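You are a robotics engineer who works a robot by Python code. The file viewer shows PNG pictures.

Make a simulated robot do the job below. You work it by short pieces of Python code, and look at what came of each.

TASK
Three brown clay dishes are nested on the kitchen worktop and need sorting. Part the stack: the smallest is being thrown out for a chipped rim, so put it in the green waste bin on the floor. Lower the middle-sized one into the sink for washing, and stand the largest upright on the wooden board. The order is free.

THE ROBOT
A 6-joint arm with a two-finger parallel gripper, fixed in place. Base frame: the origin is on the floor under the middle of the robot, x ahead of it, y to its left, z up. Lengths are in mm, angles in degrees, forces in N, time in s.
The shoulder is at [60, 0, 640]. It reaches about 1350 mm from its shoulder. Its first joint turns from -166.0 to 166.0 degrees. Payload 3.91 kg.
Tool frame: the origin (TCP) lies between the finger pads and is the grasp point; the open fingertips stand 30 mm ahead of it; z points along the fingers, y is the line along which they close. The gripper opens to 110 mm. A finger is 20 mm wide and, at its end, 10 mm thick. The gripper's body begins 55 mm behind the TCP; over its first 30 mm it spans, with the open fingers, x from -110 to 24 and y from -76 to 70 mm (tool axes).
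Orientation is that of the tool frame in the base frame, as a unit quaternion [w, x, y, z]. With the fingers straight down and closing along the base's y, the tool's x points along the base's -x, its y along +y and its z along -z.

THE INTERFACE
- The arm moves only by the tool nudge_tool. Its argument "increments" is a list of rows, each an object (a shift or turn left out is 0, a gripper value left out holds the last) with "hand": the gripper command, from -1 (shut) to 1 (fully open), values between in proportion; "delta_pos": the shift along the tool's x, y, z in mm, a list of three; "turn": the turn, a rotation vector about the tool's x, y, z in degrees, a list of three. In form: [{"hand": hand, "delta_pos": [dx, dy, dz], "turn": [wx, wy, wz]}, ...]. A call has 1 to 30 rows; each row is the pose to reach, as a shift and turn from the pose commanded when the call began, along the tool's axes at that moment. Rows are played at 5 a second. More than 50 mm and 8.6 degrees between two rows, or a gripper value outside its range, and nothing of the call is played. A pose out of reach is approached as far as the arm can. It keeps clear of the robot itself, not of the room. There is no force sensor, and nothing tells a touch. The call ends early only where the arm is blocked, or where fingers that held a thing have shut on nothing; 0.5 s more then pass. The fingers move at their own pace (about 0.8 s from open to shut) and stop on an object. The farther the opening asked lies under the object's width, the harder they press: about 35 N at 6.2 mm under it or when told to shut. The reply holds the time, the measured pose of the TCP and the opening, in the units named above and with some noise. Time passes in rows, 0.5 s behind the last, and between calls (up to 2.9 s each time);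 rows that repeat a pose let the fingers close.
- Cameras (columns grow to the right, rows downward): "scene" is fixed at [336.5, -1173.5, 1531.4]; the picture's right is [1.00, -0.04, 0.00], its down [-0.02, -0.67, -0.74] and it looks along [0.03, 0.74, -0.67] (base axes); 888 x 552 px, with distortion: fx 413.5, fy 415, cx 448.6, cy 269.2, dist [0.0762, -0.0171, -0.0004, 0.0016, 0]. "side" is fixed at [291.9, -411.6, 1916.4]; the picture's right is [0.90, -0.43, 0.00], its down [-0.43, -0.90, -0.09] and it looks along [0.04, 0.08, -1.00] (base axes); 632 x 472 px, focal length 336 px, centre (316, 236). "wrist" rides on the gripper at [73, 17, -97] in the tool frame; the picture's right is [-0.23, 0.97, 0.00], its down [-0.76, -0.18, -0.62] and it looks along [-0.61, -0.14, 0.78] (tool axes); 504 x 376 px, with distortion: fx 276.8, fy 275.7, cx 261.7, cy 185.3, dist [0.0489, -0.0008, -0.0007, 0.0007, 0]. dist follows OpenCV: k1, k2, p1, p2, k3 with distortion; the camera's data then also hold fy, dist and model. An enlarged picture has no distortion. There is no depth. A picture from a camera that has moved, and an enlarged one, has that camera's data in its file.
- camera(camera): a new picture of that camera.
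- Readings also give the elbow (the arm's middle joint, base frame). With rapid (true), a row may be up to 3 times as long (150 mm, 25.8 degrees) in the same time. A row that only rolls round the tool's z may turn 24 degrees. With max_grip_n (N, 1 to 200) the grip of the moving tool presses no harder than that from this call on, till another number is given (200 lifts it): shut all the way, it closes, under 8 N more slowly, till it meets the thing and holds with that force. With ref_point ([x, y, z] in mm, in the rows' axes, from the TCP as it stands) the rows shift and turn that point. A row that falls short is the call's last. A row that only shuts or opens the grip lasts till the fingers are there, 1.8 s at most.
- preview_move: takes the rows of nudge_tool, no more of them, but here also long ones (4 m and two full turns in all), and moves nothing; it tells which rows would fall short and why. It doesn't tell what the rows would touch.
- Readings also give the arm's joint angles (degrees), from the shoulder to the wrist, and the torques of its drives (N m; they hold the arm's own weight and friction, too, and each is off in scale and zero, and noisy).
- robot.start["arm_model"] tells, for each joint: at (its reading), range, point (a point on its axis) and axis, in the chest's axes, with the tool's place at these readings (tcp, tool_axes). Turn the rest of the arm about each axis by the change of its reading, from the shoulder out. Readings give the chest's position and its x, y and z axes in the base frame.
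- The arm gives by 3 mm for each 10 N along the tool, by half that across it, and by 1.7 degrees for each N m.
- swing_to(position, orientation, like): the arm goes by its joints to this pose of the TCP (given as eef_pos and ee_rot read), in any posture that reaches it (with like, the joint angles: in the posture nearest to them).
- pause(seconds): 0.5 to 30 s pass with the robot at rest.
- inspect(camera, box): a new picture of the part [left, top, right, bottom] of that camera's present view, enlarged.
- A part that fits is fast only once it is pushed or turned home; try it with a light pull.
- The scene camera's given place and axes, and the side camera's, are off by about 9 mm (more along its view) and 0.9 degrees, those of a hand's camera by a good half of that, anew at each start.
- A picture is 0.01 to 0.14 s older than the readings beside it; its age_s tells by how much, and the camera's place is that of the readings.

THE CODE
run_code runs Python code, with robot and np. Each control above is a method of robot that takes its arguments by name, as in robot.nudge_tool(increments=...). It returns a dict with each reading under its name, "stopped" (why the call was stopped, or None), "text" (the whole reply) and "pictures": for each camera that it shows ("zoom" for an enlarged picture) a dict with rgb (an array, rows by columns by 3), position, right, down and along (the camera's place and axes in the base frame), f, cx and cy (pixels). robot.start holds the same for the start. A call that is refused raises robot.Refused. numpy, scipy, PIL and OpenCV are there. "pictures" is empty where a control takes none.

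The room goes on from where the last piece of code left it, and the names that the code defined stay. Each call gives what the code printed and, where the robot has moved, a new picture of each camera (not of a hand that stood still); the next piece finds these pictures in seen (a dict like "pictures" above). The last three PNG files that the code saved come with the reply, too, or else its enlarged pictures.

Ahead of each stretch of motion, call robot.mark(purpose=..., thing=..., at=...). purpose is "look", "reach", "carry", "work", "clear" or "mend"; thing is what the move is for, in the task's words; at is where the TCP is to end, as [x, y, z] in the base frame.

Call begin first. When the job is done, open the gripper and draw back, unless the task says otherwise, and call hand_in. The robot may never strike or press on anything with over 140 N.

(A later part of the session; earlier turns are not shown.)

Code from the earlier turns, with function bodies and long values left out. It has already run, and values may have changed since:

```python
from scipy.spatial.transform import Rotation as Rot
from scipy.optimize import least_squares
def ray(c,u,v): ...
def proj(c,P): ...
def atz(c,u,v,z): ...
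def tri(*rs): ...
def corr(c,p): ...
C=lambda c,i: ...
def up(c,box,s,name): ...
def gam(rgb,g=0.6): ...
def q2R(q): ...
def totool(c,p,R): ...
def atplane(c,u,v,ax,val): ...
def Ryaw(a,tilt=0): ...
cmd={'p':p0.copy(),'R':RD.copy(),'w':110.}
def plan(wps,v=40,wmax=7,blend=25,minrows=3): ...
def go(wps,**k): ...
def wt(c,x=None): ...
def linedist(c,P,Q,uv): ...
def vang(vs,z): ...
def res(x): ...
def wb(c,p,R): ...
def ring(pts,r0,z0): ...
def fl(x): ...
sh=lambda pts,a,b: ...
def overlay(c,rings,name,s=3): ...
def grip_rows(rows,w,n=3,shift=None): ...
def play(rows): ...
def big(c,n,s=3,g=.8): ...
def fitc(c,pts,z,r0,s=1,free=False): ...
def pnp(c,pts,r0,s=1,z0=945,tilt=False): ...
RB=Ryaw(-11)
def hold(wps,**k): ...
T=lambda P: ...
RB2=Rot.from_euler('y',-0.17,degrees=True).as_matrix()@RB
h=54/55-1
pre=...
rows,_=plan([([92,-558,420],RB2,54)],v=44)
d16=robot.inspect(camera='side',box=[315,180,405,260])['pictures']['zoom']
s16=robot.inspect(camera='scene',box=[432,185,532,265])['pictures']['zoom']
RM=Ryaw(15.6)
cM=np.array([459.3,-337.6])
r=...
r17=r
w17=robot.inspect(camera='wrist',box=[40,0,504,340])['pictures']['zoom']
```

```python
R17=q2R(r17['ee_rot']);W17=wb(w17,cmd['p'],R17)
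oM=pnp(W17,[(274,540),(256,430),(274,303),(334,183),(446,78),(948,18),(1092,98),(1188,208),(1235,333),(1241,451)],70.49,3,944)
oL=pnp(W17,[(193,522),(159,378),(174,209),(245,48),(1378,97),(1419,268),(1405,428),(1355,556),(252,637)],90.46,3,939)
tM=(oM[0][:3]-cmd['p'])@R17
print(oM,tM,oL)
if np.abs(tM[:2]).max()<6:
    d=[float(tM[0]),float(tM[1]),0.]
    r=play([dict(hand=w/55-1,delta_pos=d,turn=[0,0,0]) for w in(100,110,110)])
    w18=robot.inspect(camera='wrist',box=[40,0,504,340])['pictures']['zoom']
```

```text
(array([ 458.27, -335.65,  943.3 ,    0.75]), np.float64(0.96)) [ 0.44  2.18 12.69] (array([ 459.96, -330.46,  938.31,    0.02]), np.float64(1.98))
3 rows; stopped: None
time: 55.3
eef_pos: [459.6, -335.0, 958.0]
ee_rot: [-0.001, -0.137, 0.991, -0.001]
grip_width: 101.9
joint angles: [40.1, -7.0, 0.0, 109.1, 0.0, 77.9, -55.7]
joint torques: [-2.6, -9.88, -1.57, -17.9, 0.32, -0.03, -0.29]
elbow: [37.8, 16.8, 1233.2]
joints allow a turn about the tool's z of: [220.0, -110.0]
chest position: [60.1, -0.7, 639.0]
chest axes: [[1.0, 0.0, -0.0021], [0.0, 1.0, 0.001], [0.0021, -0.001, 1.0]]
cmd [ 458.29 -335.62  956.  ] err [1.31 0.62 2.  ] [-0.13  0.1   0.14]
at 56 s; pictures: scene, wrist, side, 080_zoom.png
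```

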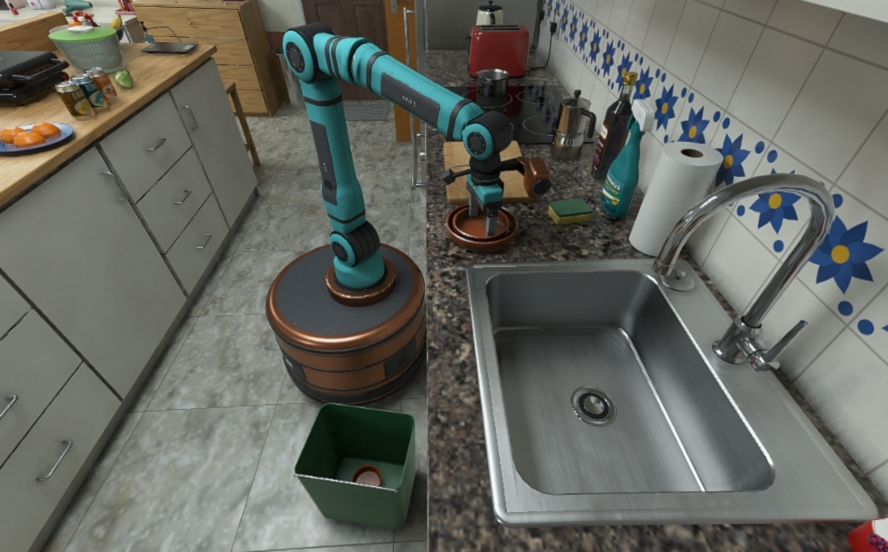

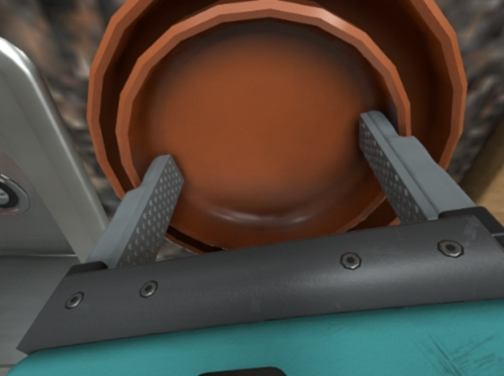

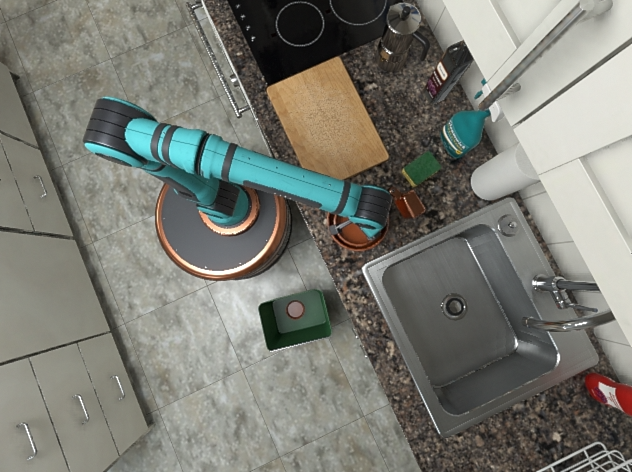

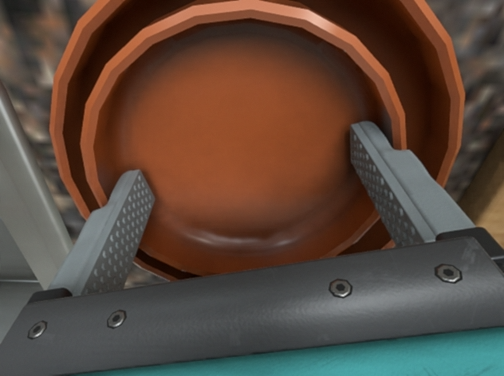

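```python
robot.mark(purpose='carry',thing='middle-sized dish',at=[590,-603,783])
cM=cmd['p'][:2].copy()
r=hold([([*cM,976],RM)],v=10)
w19=robot.inspect(camera='wrist',box=[40,0,504,340])['pictures']['zoom']
s19=robot.inspect(camera='scene',box=[432,170,542,260])['pictures']['zoom']
```

```text
5 rows; stopped: None
time: 57.5
eef_pos: [457.9, -335.1, 975.6]
ee_rot: [-0.001, -0.137, 0.991, -0.001]
grip_width: 101.9
joint angles: [40.1, -7.3, 0.0, 107.5, 0.0, 79.7, -55.8]
joint torques: [-1.29, -13.01, -0.72, -19.22, 0.55, -0.33, -0.04]
elbow: [39.3, 17.6, 1234.0]
joints allow a turn about the tool's z of: [220.0, -110.0]
chest position: [60.2, -0.7, 638.9]
chest axes: [[1.0, 0.0, -0.0021], [0.0, 1.0, 0.001], [0.0021, -0.001, 1.0]]
cmd [ 458.29 -335.62  976.  ] err [-0.39  0.52 -0.4 ] [-0.13  0.1   0.14]
at 58 s; pictures: scene, wrist, side, 083_zoom.png, 084_zoom.png
```

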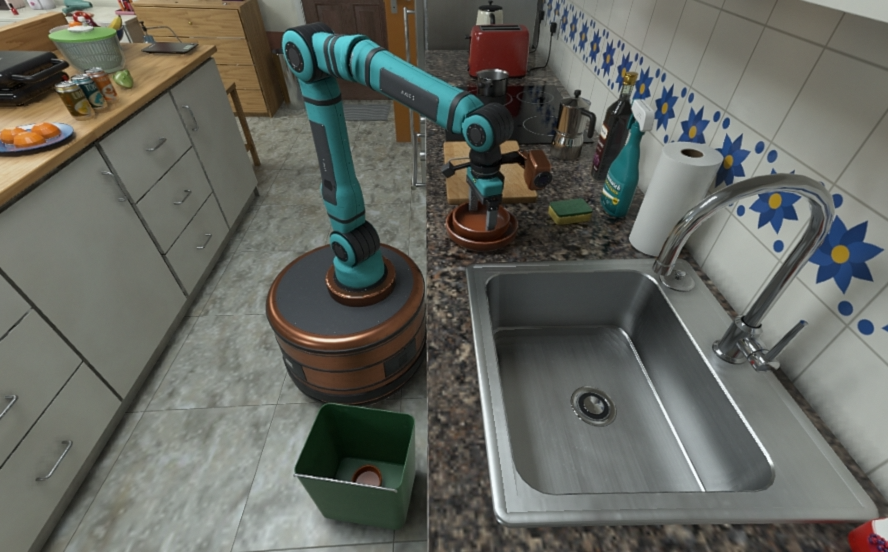

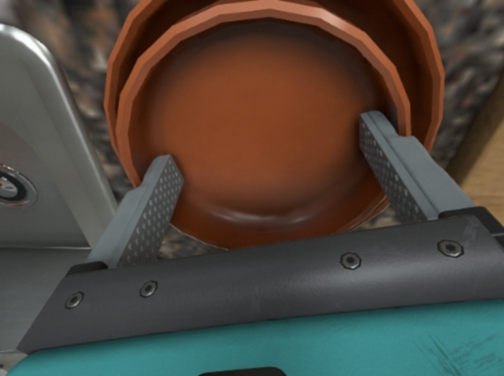

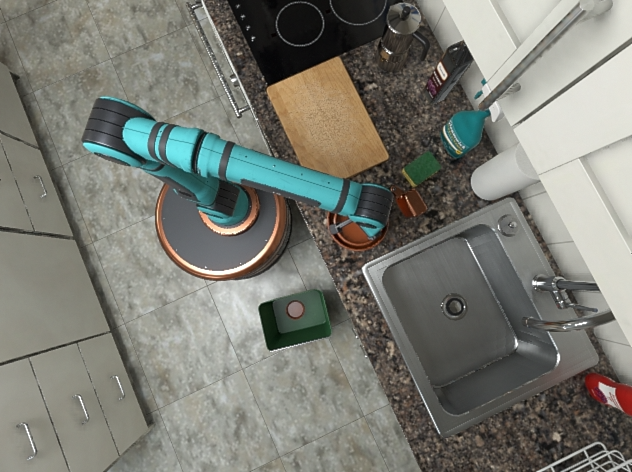

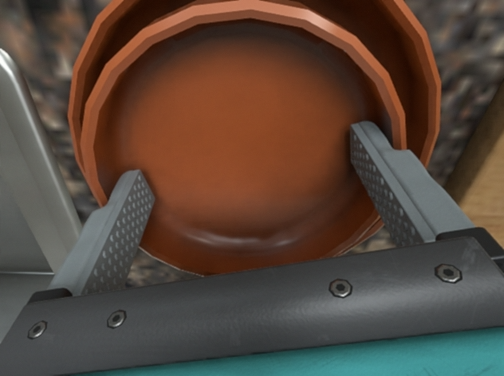

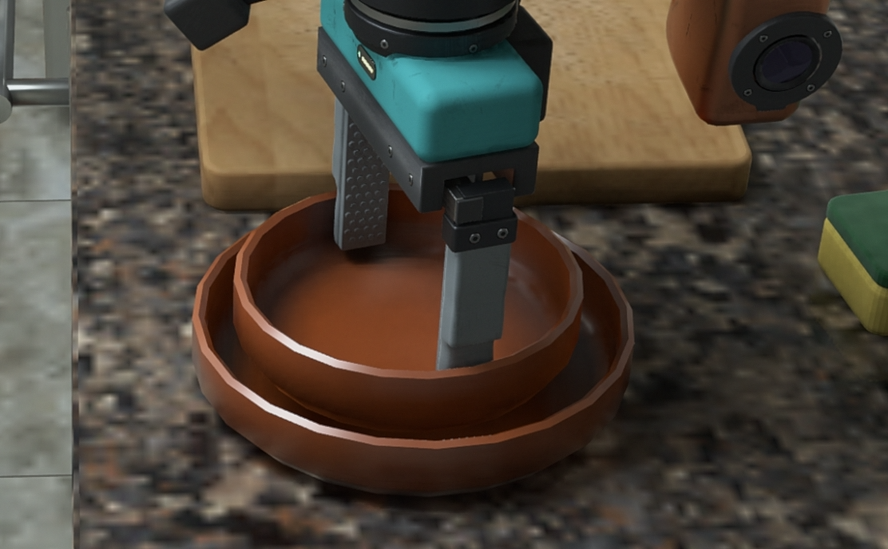

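```python
robot.mark(purpose='carry',thing='middle-sized dish',at=[586,-604,783])
r=hold([([*cM,1025],RM),([586,-604,1012],RM),([586,-604,812],RM)],v=36,blend=20)
r20=r
w20=robot.inspect(camera='wrist',box=[0,150,200,376])['pictures']['zoom']
a20=robot.inspect(camera='scene',box=[490,300,660,440])['pictures']['zoom']
b20=robot.inspect(camera='side',box=[380,240,500,340])['pictures']['zoom']
```

```text
19 rows; stopped: None
time: 63.1
eef_pos: [587.8, -603.8, 811.1]
ee_rot: [-0.001, -0.137, 0.991, -0.001]
grip_width: 101.9
joint angles: [48.9, 22.4, 0.0, 88.3, 0.0, 69.1, -64.5]
joint torques: [-1.07, -34.96, -2.91, -18.43, 0.49, -0.13, -0.1]
elbow: [237.9, -201.0, 1172.3]
joints allow a turn about the tool's z of: [230.0, -100.0]
chest position: [62.7, -2.5, 638.8]
chest axes: [[1.0, 0.0, -0.0036], [0.0, 1.0, 0.003], [0.0036, -0.003, 1.0]]
cmd [ 586. -604.  812.] err [ 1.8  0.2 -0.9] [-0.13  0.1   0.14]
at 64 s; pictures: scene, wrist, side, 087_zoom.png, 088_zoom.png, 089_zoom.png
```

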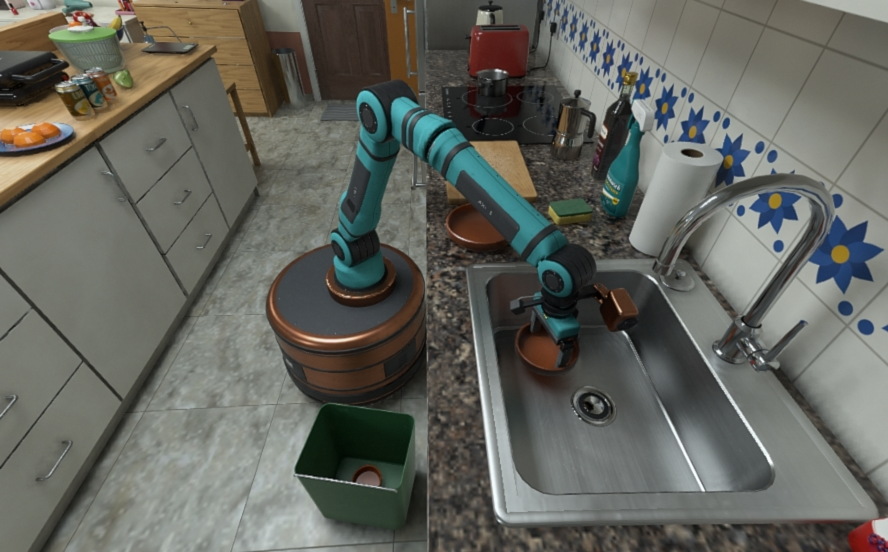

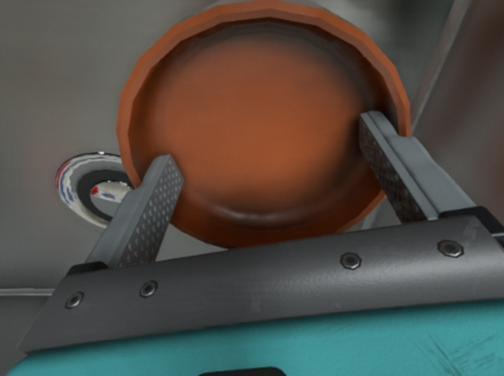

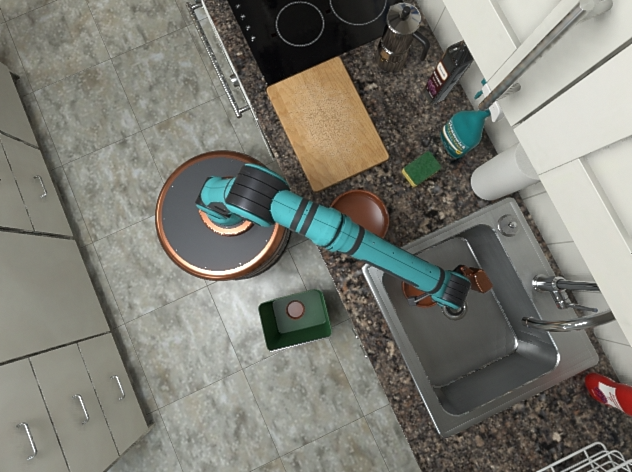

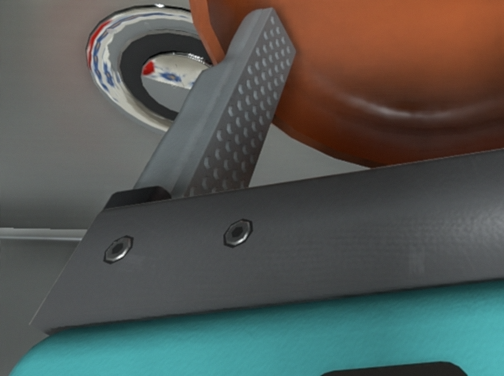

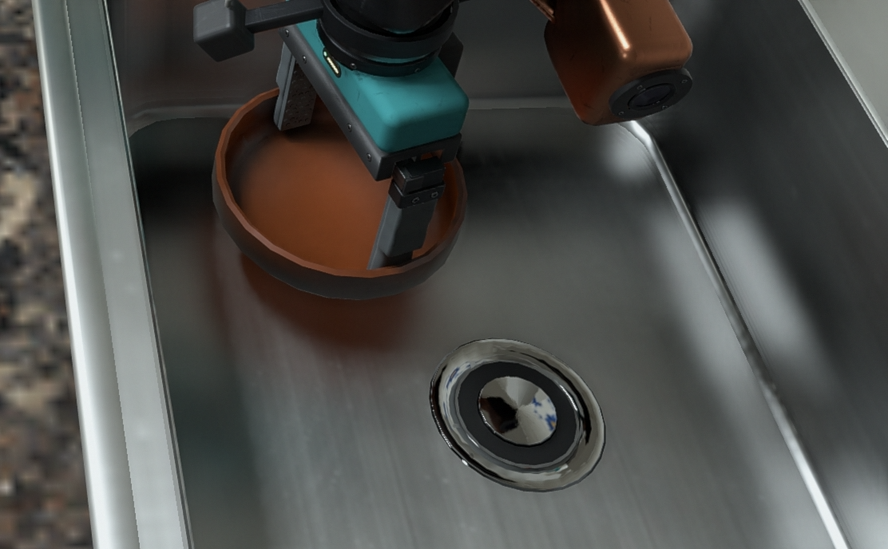

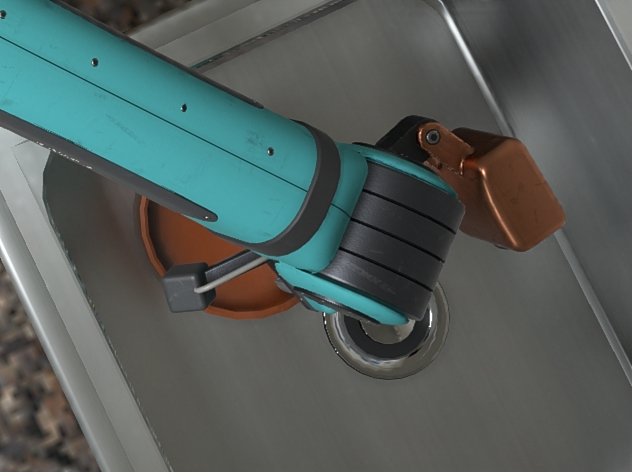

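```python
W20=wb(w20,cmd['p'],q2R(r20['ee_rot']))
sets=[(W20,[(85,52),(95,27),(120,10),(160,5),(100,90),(130,117),(160,130)]),(C(a20,0),[(430,395),(490,338),(605,430),(540,491),(465,464),(570,367)]),(C(b20,1),[(322,320),(385,379),(451,318),(432,360),(341,361)])]
for ss in (sets,sets[:2],[sets[0],sets[2]],sets[1:]):
    o=least_squares(lambda x:[np.linalg.norm(atz(c,u,v,x[2])[:2]-x[:2])-x[3] for c,p in ss for u,v in p],[667,-720,737,43]);print(o.x,np.abs(o.fun).max())
sets=[(C(a20,0),[(216,155),(231,120),(270,91),(265,250),(335,276),(466,190)]),(C(b20,1),[(141,200),(141,232),(156,270),(240,319),(290,309)])]
o=least_squares(lambda x:[np.linalg.norm(atz(c,u,v,x[2])[:2]-x[:2])-70.3 for c,p in sets for u,v in p],[586,-604,799]);print('rim',o.x,np.abs(o.fun).max())
```

```text
[ 665.25 -722.03  737.8    45.74] 2.245888589897625
[ 664.81 -722.23  738.12   45.49] 2.183212249824102
[ 665.45 -722.44  737.26   45.79] 1.9745620882615
[ 665.9  -721.52  737.11   45.92] 1.577885086801686
rim [ 586.84 -604.54  794.25] 1.3327904019250667
at 64 s; pictures: none, as the robot has not moved
```

```python
r=hold([([586,-604,783.5],RM)],v=10)
a21=robot.inspect(camera='scene',box=[490,300,660,440])['pictures']['zoom']
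```

```text
6 rows; stopped: None
time: 68.1
eef_pos: [584.6, -602.5, 783.3]
ee_rot: [-0.001, -0.137, 0.991, -0.001]
grip_width: 101.9
joint angles: [48.9, 23.0, 0.0, 90.5, 0.0, 66.4, -64.6]
joint torques: [-1.87, -33.86, -2.73, -20.01, 0.59, -0.28, -0.13]
elbow: [241.2, -207.4, 1169.7]
joints allow a turn about the tool's z of: [230.0, -100.0]
chest position: [62.7, -2.5, 638.9]
chest axes: [[1.0, 0.0, -0.0036], [0.0, 1.0, 0.003], [0.0036, -0.003, 1.0]]
cmd [ 586.  -604.   783.5] err [-1.4  1.5 -0.2] [-0.13  0.1   0.14]
at 69 s; pictures: scene, wrist, side, 092_zoom.png
```

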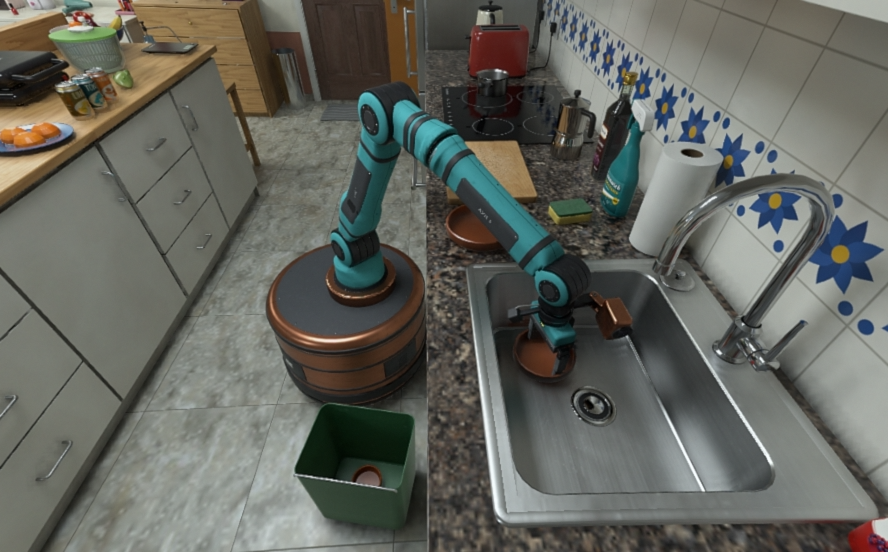

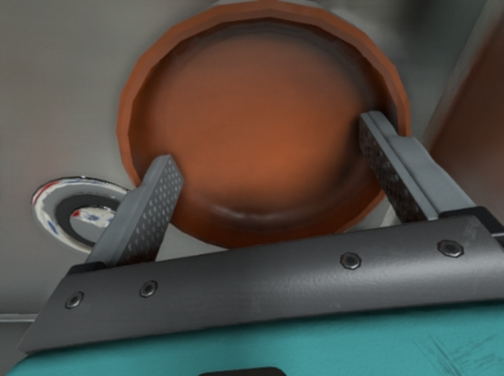

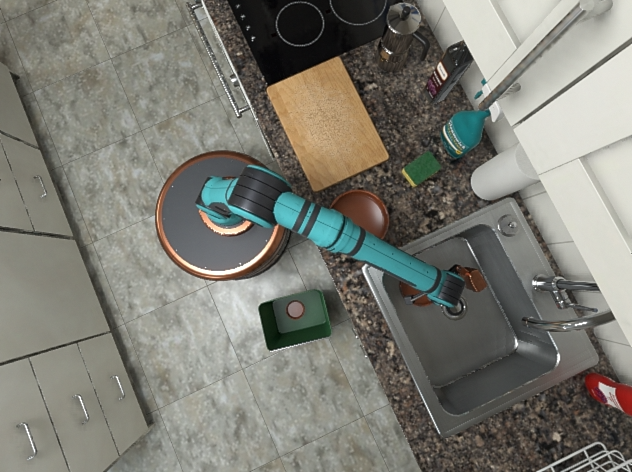

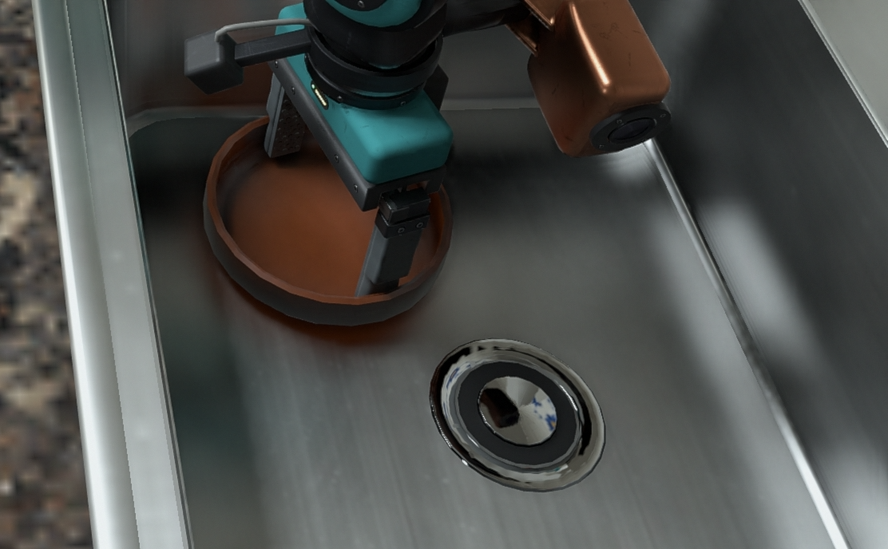

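```python
robot.mark(purpose='clear',thing='middle-sized dish',at=[586,-604,850])
pre=[dict(delta_pos=[0,0,2.5],turn=[0,0,0]),dict(hand=98/55-1,delta_pos=[0,0,2.5],turn=[0,0,0]),dict(hand=84/55-1,delta_pos=[0,0,2.5],turn=[0,0,0])]
cmd['w']=84
rows,_=plan([([586,-604,850],RM,76)],v=40)
r=play(pre+rows)
RL=Ryaw(0);cL=np.array([460.0,-330.5]);gL=cL+[0,86]
if r['stopped'] is None and r['grip_width']<90:
    robot.mark(purpose='reach',thing='largest dish',at=[460,-244.5,946.5])
    r=go([([586,-604,1015],Ryaw(14),60),([*gL,1020],RL,32),([*gL,978],RL,32)],v=42,blend=20)
r22=r
w22=robot.inspect(camera='wrist',box=[0,0,380,280])['pictures']['zoom']
big(w22,'a.png')
```

```text
8 rows; stopped: None
time: 71.6
eef_pos: [587.4, -602.2, 852.1]
ee_rot: [0.002, -0.137, 0.991, 0.002]
grip_width: 74.8
joint angles: [48.9, 21.3, 0.0, 85.7, 0.4, 72.9, -64.7]
joint torques: [-1.81, -32.24, -2.03, -17.81, 0.56, -0.35, -0.25]
elbow: [230.2, -194.7, 1176.7]
joints allow a turn about the tool's z of: [230.0, -100.0]
chest position: [62.6, -2.4, 638.9]
chest axes: [[1.0, 0.0, -0.0035], [0.0, 1.0, 0.0029], [0.0035, -0.0029, 1.0]]
cmd [ 586. -604.  850.] err [1.4 1.8 2.1] [ 0.26 -0.2   0.14]
17 rows; stopped: None
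time: 76.2
eef_pos: [458.4, -243.1, 977.9]
ee_rot: [0.0, -0.002, 1.0, 0.0]
grip_width: 33.6
joint angles: [31.5, -12.4, 0.0, 111.8, 0.1, 80.5, -31.8]
joint torques: [-0.67, -8.02, -2.39, -18.11, 0.29, -0.36, -0.1]
elbow: [-7.1, 42.5, 1232.6]
joints allow a turn about the tool's z of: [200.0, -140.0]
chest position: [62.2, -0.6, 639.4]
chest axes: [[1.0, 0.0, -0.0018], [0.0, 1.0, 0.0006], [0.0018, -0.0006, 1.0]]
err [-1.6  1.4 -0.1] [0.   0.   0.23]
at 76 s; pictures: scene, wrist, side, a.png
```

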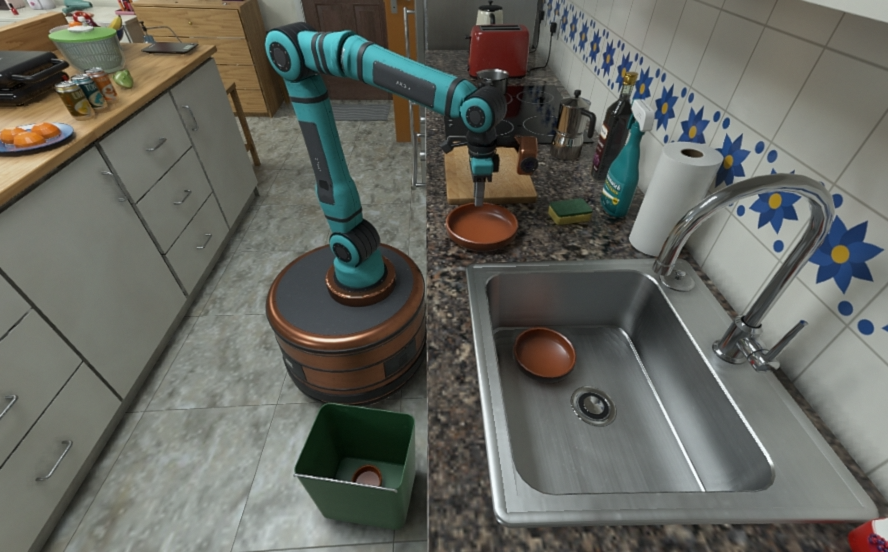

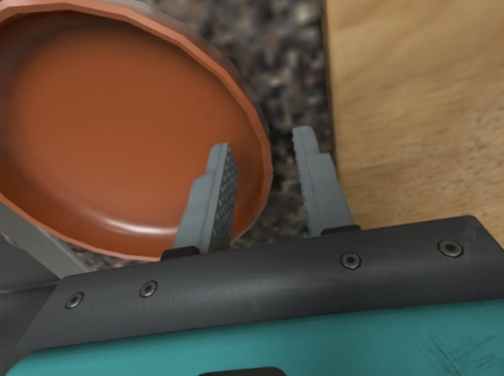

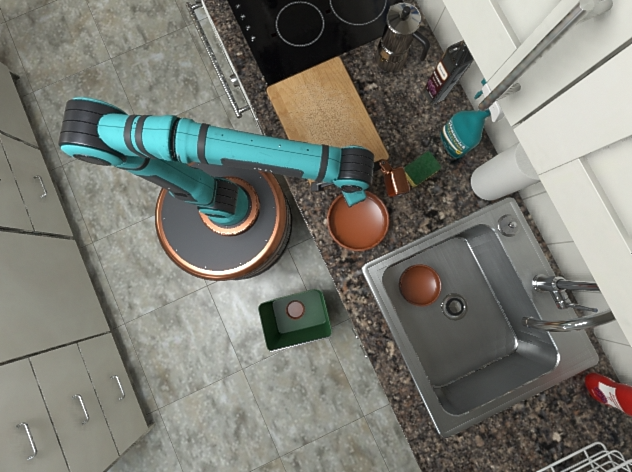

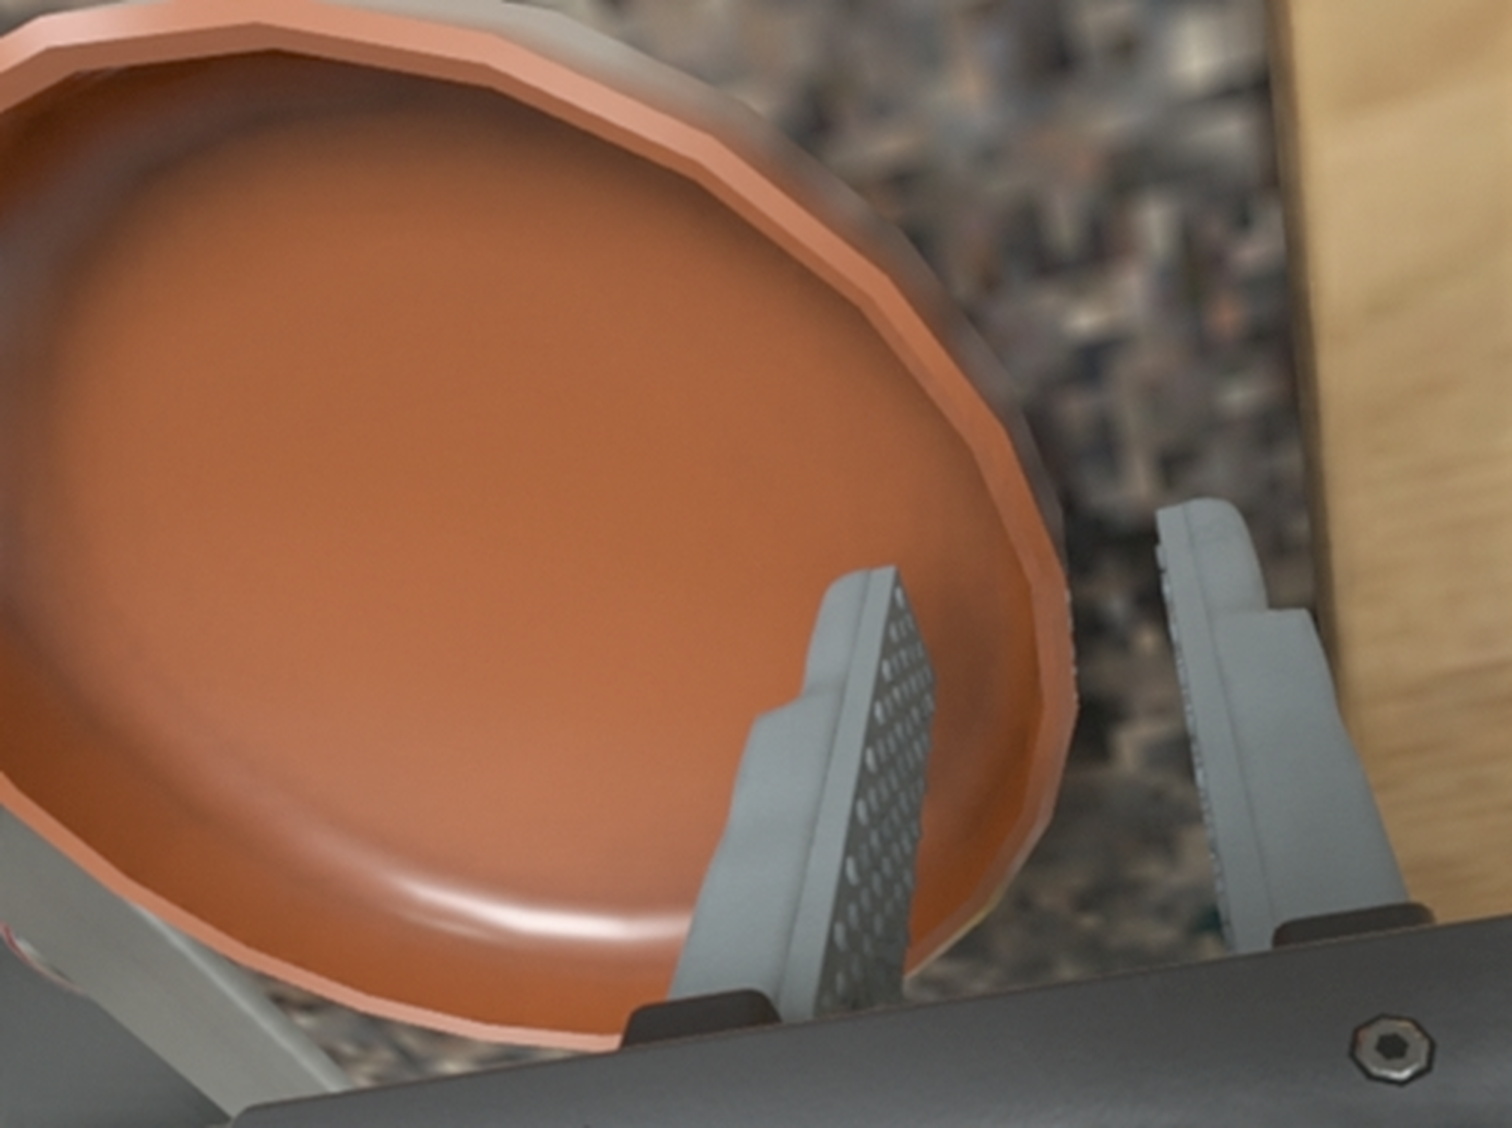

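```python
R22=q2R(r22['ee_rot']);W22=wb(w22,cmd['p'],R22)
oL=pnp(W22,[(40,17),(490,32),(713,137),(888,277),(1006,430),(1066,580),(1078,710),(1050,822),(995,908)],90.46,3,938)
print(oL,(oL[0][:3]-cmd['p'])@R22)
cL=oL[0][:2].copy();zL=oL[0][2]
assert np.linalg.norm(cL-[460,-330.5])<4 and abs(zL-938.3)<3
gL=cL+[0,86]
rows,_=plan([([*gL,zL+30-23],RL,30)],v=14)
r=play(rows)
if r['eef_pos'][2]-cmd['p'][2]<3.5:
    r=play([dict(hand=-1,delta_pos=[0,0,0],turn=[0,0,0])]*2)
r23=r
w23=robot.inspect(camera='wrist',box=[0,0,380,280])['pictures']['zoom'];p23=cmd['p'].copy()
s23=robot.inspect(camera='scene',box=[432,170,542,260])['pictures']['zoom']
big(w23,'a.png');big(s23,'b.png',1)
```

```text
(array([ 462.06, -331.73,  940.2 ,   -0.08]), np.float64(1.01)) [ -1.71 -87.24  37.8 ]
6 rows; stopped: None
time: 77.6
eef_pos: [461.2, -244.6, 948.5]
ee_rot: [-0.001, -0.002, 1.0, 0.001]
grip_width: 30.5
joint angles: [31.4, -11.7, 0.0, 114.4, 0.1, 77.4, -31.7]
joint torques: [-1.37, -7.36, -2.11, -19.57, 0.49, -0.41, 0.07]
elbow: [-3.3, 42.8, 1230.9]
joints allow a turn about the tool's z of: [200.0, -140.0]
chest position: [62.2, -0.7, 639.4]
chest axes: [[1.0, 0.0, -0.0019], [0.0, 1.0, 0.0006], [0.0019, -0.0006, 1.0]]
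cmd [ 462.06 -245.73  947.2 ] err [-0.86  1.13  1.3 ] [0.11 0.11 0.23]
2 rows; stopped: None
time: 78.4
eef_pos: [461.2, -245.0, 948.2]
ee_rot: [0.0, -0.002, 1.0, -0.001]
grip_width: 12.5
joint angles: [31.3, -11.8, 0.0, 114.5, -0.2, 77.1, -31.5]
joint torques: [-2.03, -7.38, -2.7, -17.25, 0.51, -0.27, 0.0]
elbow: [-6.6, 40.0, 1230.8]
joints allow a turn about the tool's z of: [200.0, -140.0]
chest position: [62.2, -0.7, 639.4]
chest axes: [[1.0, 0.0, -0.0018], [0.0, 1.0, 0.0006], [0.0018, -0.0006, 1.0]]
cmd [ 462.06 -245.73  947.2 ] err [-0.86  0.73  1.  ] [-0.11  0.    0.23]
at 78 s; pictures: scene, wrist, side, a.png, b.png
```

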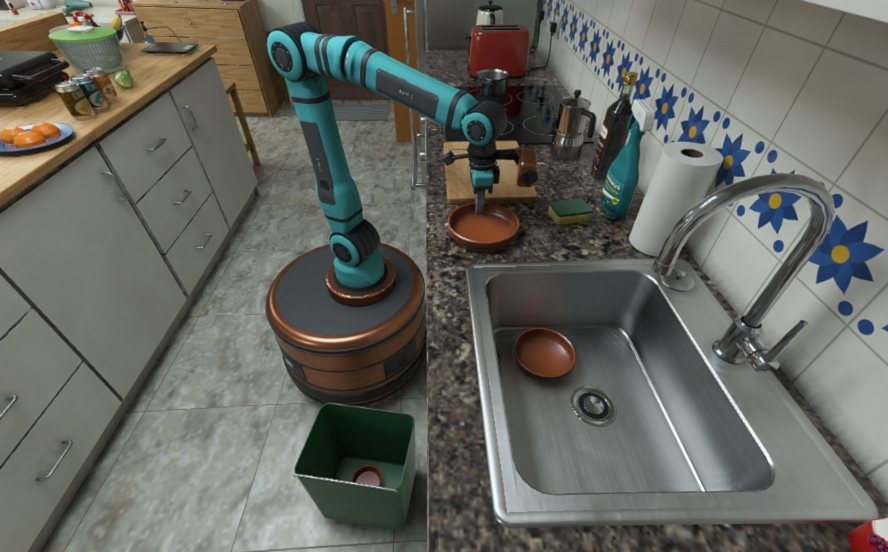

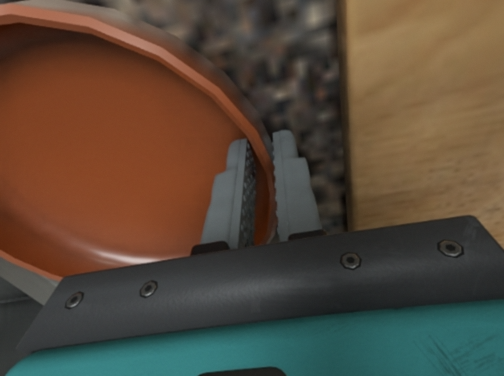

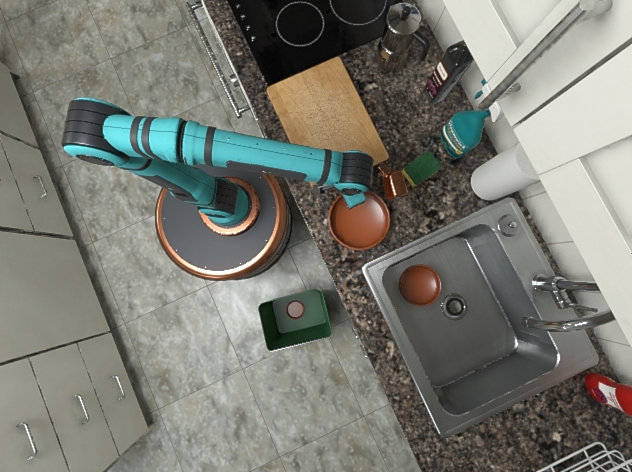

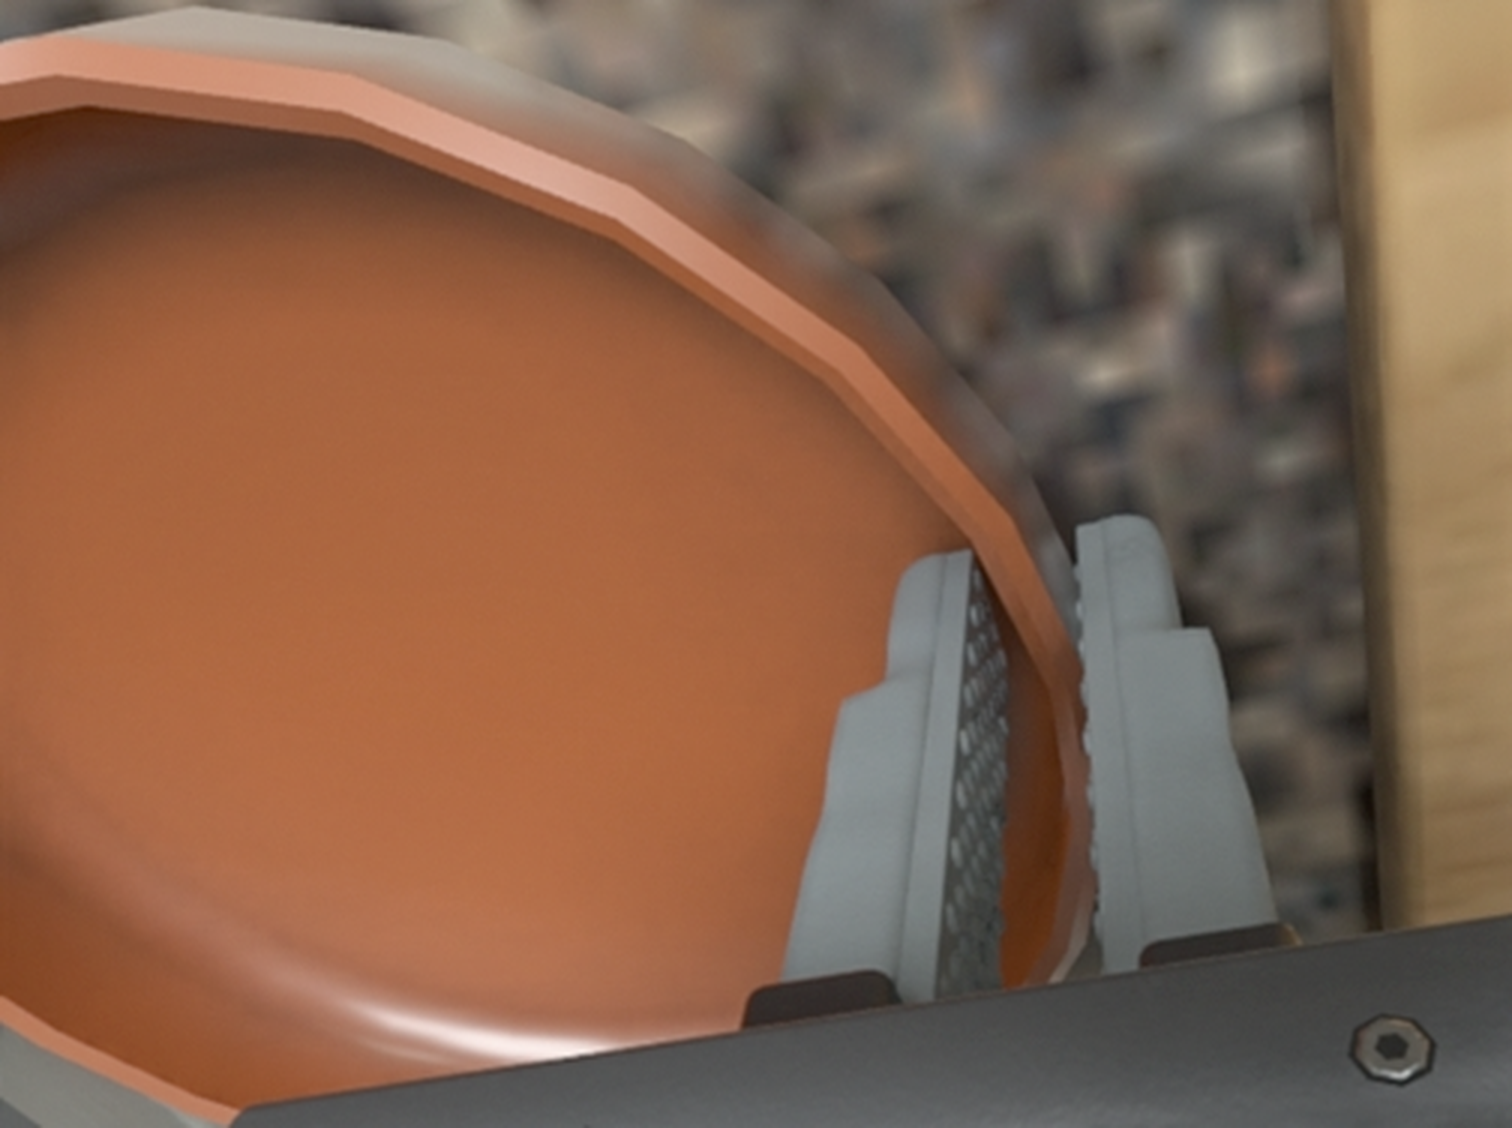

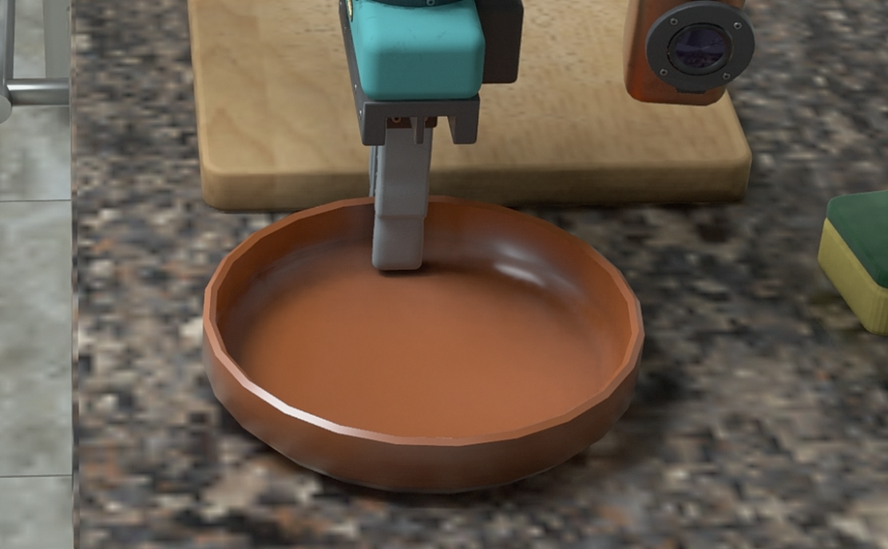

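```python
robot.mark(purpose='carry',thing='largest dish',at=[500,40,968])
r=hold([(p23+[0,0,16],RL)],v=6)
r24=r
w24=robot.inspect(camera='wrist',box=[0,0,380,280])['pictures']['zoom'];p24=cmd['p'].copy()
s24=robot.inspect(camera='scene',box=[432,170,542,260])['pictures']['zoom']
big(w24,'a.png');big(s24,'b.png',1)
o=pnp(wb(w23,p23,R22),[(52,35),(353,75),(634,187),(864,347),(1013,523),(1080,680)],90.46,3,940,True);print(o,(o[0][:3]-p23)@R22)
```

```text
6 rows; stopped: None
time: 80.2
eef_pos: [462.3, -244.7, 962.3]
ee_rot: [-0.002, -0.001, 1.0, 0.003]
grip_width: 8.5
joint angles: [31.4, -11.8, 0.0, 113.0, 0.3, 79.1, -31.7]
joint torques: [-0.49, -9.17, -1.62, -19.44, 0.15, -0.42, -0.04]
elbow: [-6.9, 39.4, 1231.0]
joints allow a turn about the tool's z of: [200.0, -140.0]
chest position: [62.3, -0.7, 639.3]
chest axes: [[1.0, 0.0, -0.002], [0.0, 1.0, 0.0006], [0.002, -0.0006, 1.0]]
cmd [ 462.06 -245.73  963.2 ] err [ 0.24  1.03 -0.9 ] [0.34 0.23 0.11]
(array([ 465.03, -330.75,  939.38,    1.69,   -1.02,    0.86]), np.float64(1.87)) [ -2.63 -85.03   7.82]
at 80 s; pictures: scene, wrist, side, a.png, b.png
```

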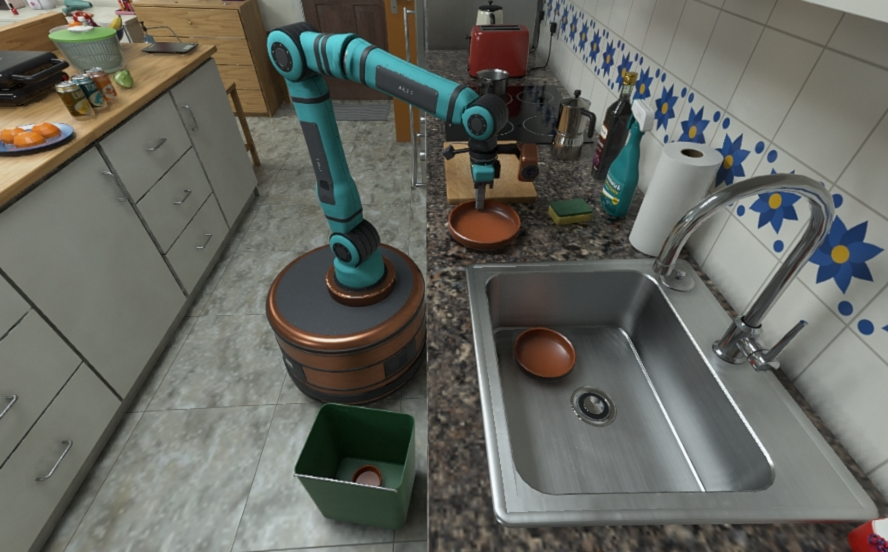

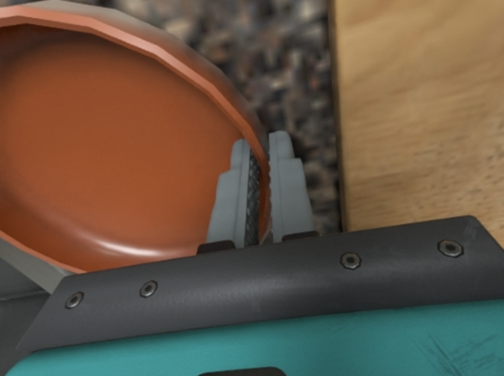

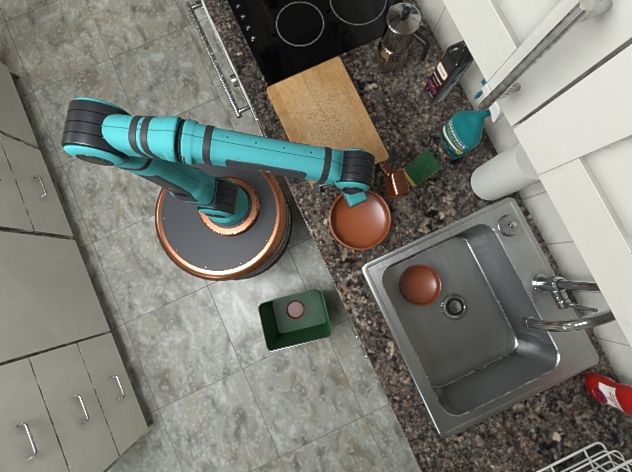

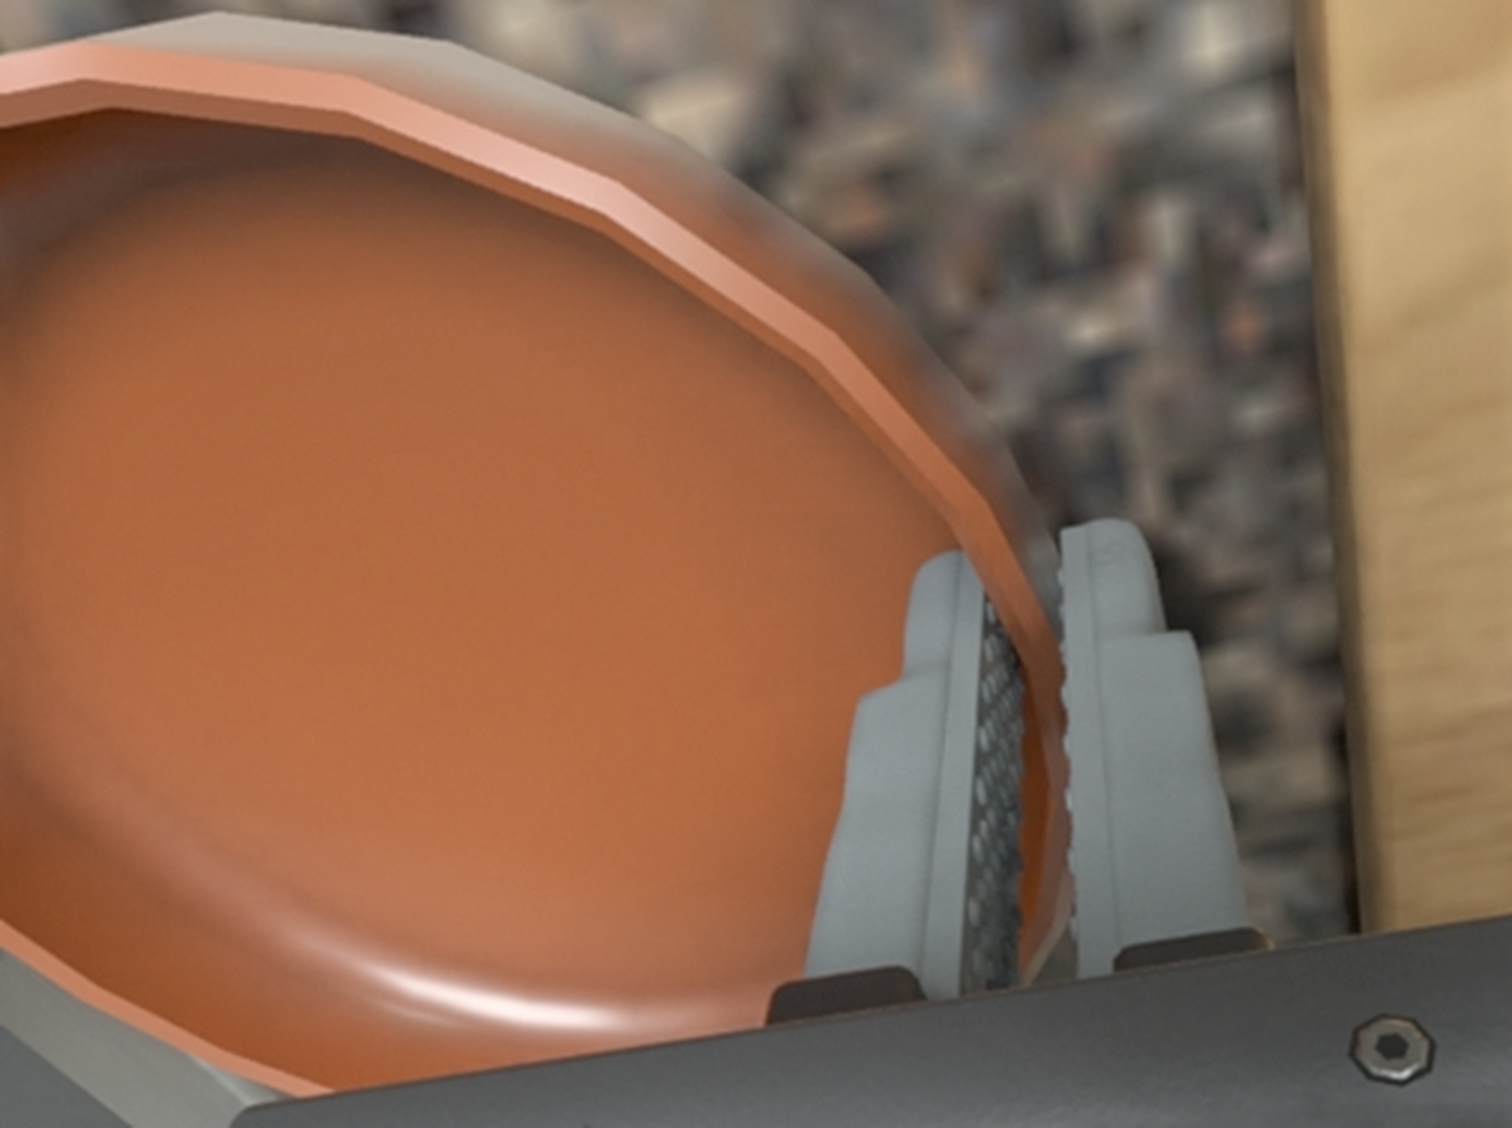

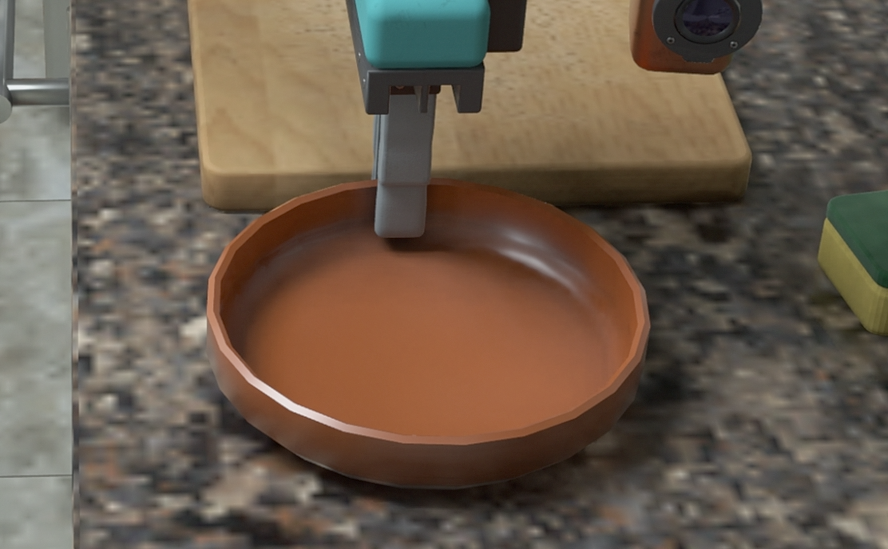

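```python
def dishfit(sets,x0):
    # sets: (camera, ring r, ring dz, [(angle,(u,v))], scale)
    def f(x):
        R=Rot.from_rotvec(np.radians(x[3:6]));r=[]
        for c,rr,dz,pts,s in sets:
            a=np.radians([p[0] for p in pts]);Q=R.apply(np.stack([rr*np.cos(a),rr*np.sin(a),0*a+dz],1))+x[:3]
            r+=list((proj(c,Q)-np.array([p[1] for p in pts])/s).ravel())
        return r
    o=least_squares(f,x0);return o.x,round(np.abs(o.fun).max(),2)
def lab(c,pts,z,ce,s=3):
    out=[]
    for u,v in pts:
        P=atz(c,u/s,v/s,z)[:2]-ce;a=np.degrees(np.arctan2(P[1],P[0]));out.append((round((a-2)/15)*15,(u,v)))
    return out
W23=wb(w23,p23,q2R(r23['ee_rot']));W24=wb(w24,p24,q2R(r24['ee_rot']))
ce=np.array([465,-330.7])
a=lab(W23,[(52,35),(353,75),(634,187),(864,347),(1013,523)],940,ce);k=lab(W23,[(195,6),(450,42),(685,140),(880,283)],919,ce);i_=lab(W23,[(91,106),(360,140),(612,240),(823,381),(970,540)],939.5,ce)
print([x[0] for x in a],[x[0] for x in k],[x[0] for x in i_])
print(dishfit([(W23,90.46,0,a,3),(W23,90.2,-21.2,k,3),(W23,85.1,-.6,i_,3)],[465,-330,940,0,0,2]))
rl=lambda o,n:[(x[0],y) for x,y in zip(o,n)]
print(dishfit([(W24,90.46,0,rl(a,[(78,42),(352,76),(612,178),(825,328),(978,490)]),3),(W24,90.2,-21.2,rl(k,[(218,11),(455,43),(678,137),(864,272)]),3),(W24,85.1,-.6,rl(i_,[(111,108),(359,137),(597,230),(793,362),(935,508)]),3)],[465,-330,945,3,0,2]))
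w25=robot.inspect(camera='wrist',box=[200,100,330,250])['pictures']['zoom'];big(w25,'b.png')
w26=robot.inspect(camera='wrist',box=[0,0,380,280])['pictures']['zoom'];big(w26,'a.png')
```

```text
[165, 150, 135, 120, 105] [165, 150, 135, 120] [165, 150, 135, 120, 105]
(array([ 465.25, -330.1 ,  940.17,   -0.47,    0.27,    2.2 ]), np.float64(1.85))
(array([ 465.81, -333.43,  945.67,    2.06,    0.22,    2.99]), np.float64(2.47))
at 80 s; pictures: b.png, a.png
```

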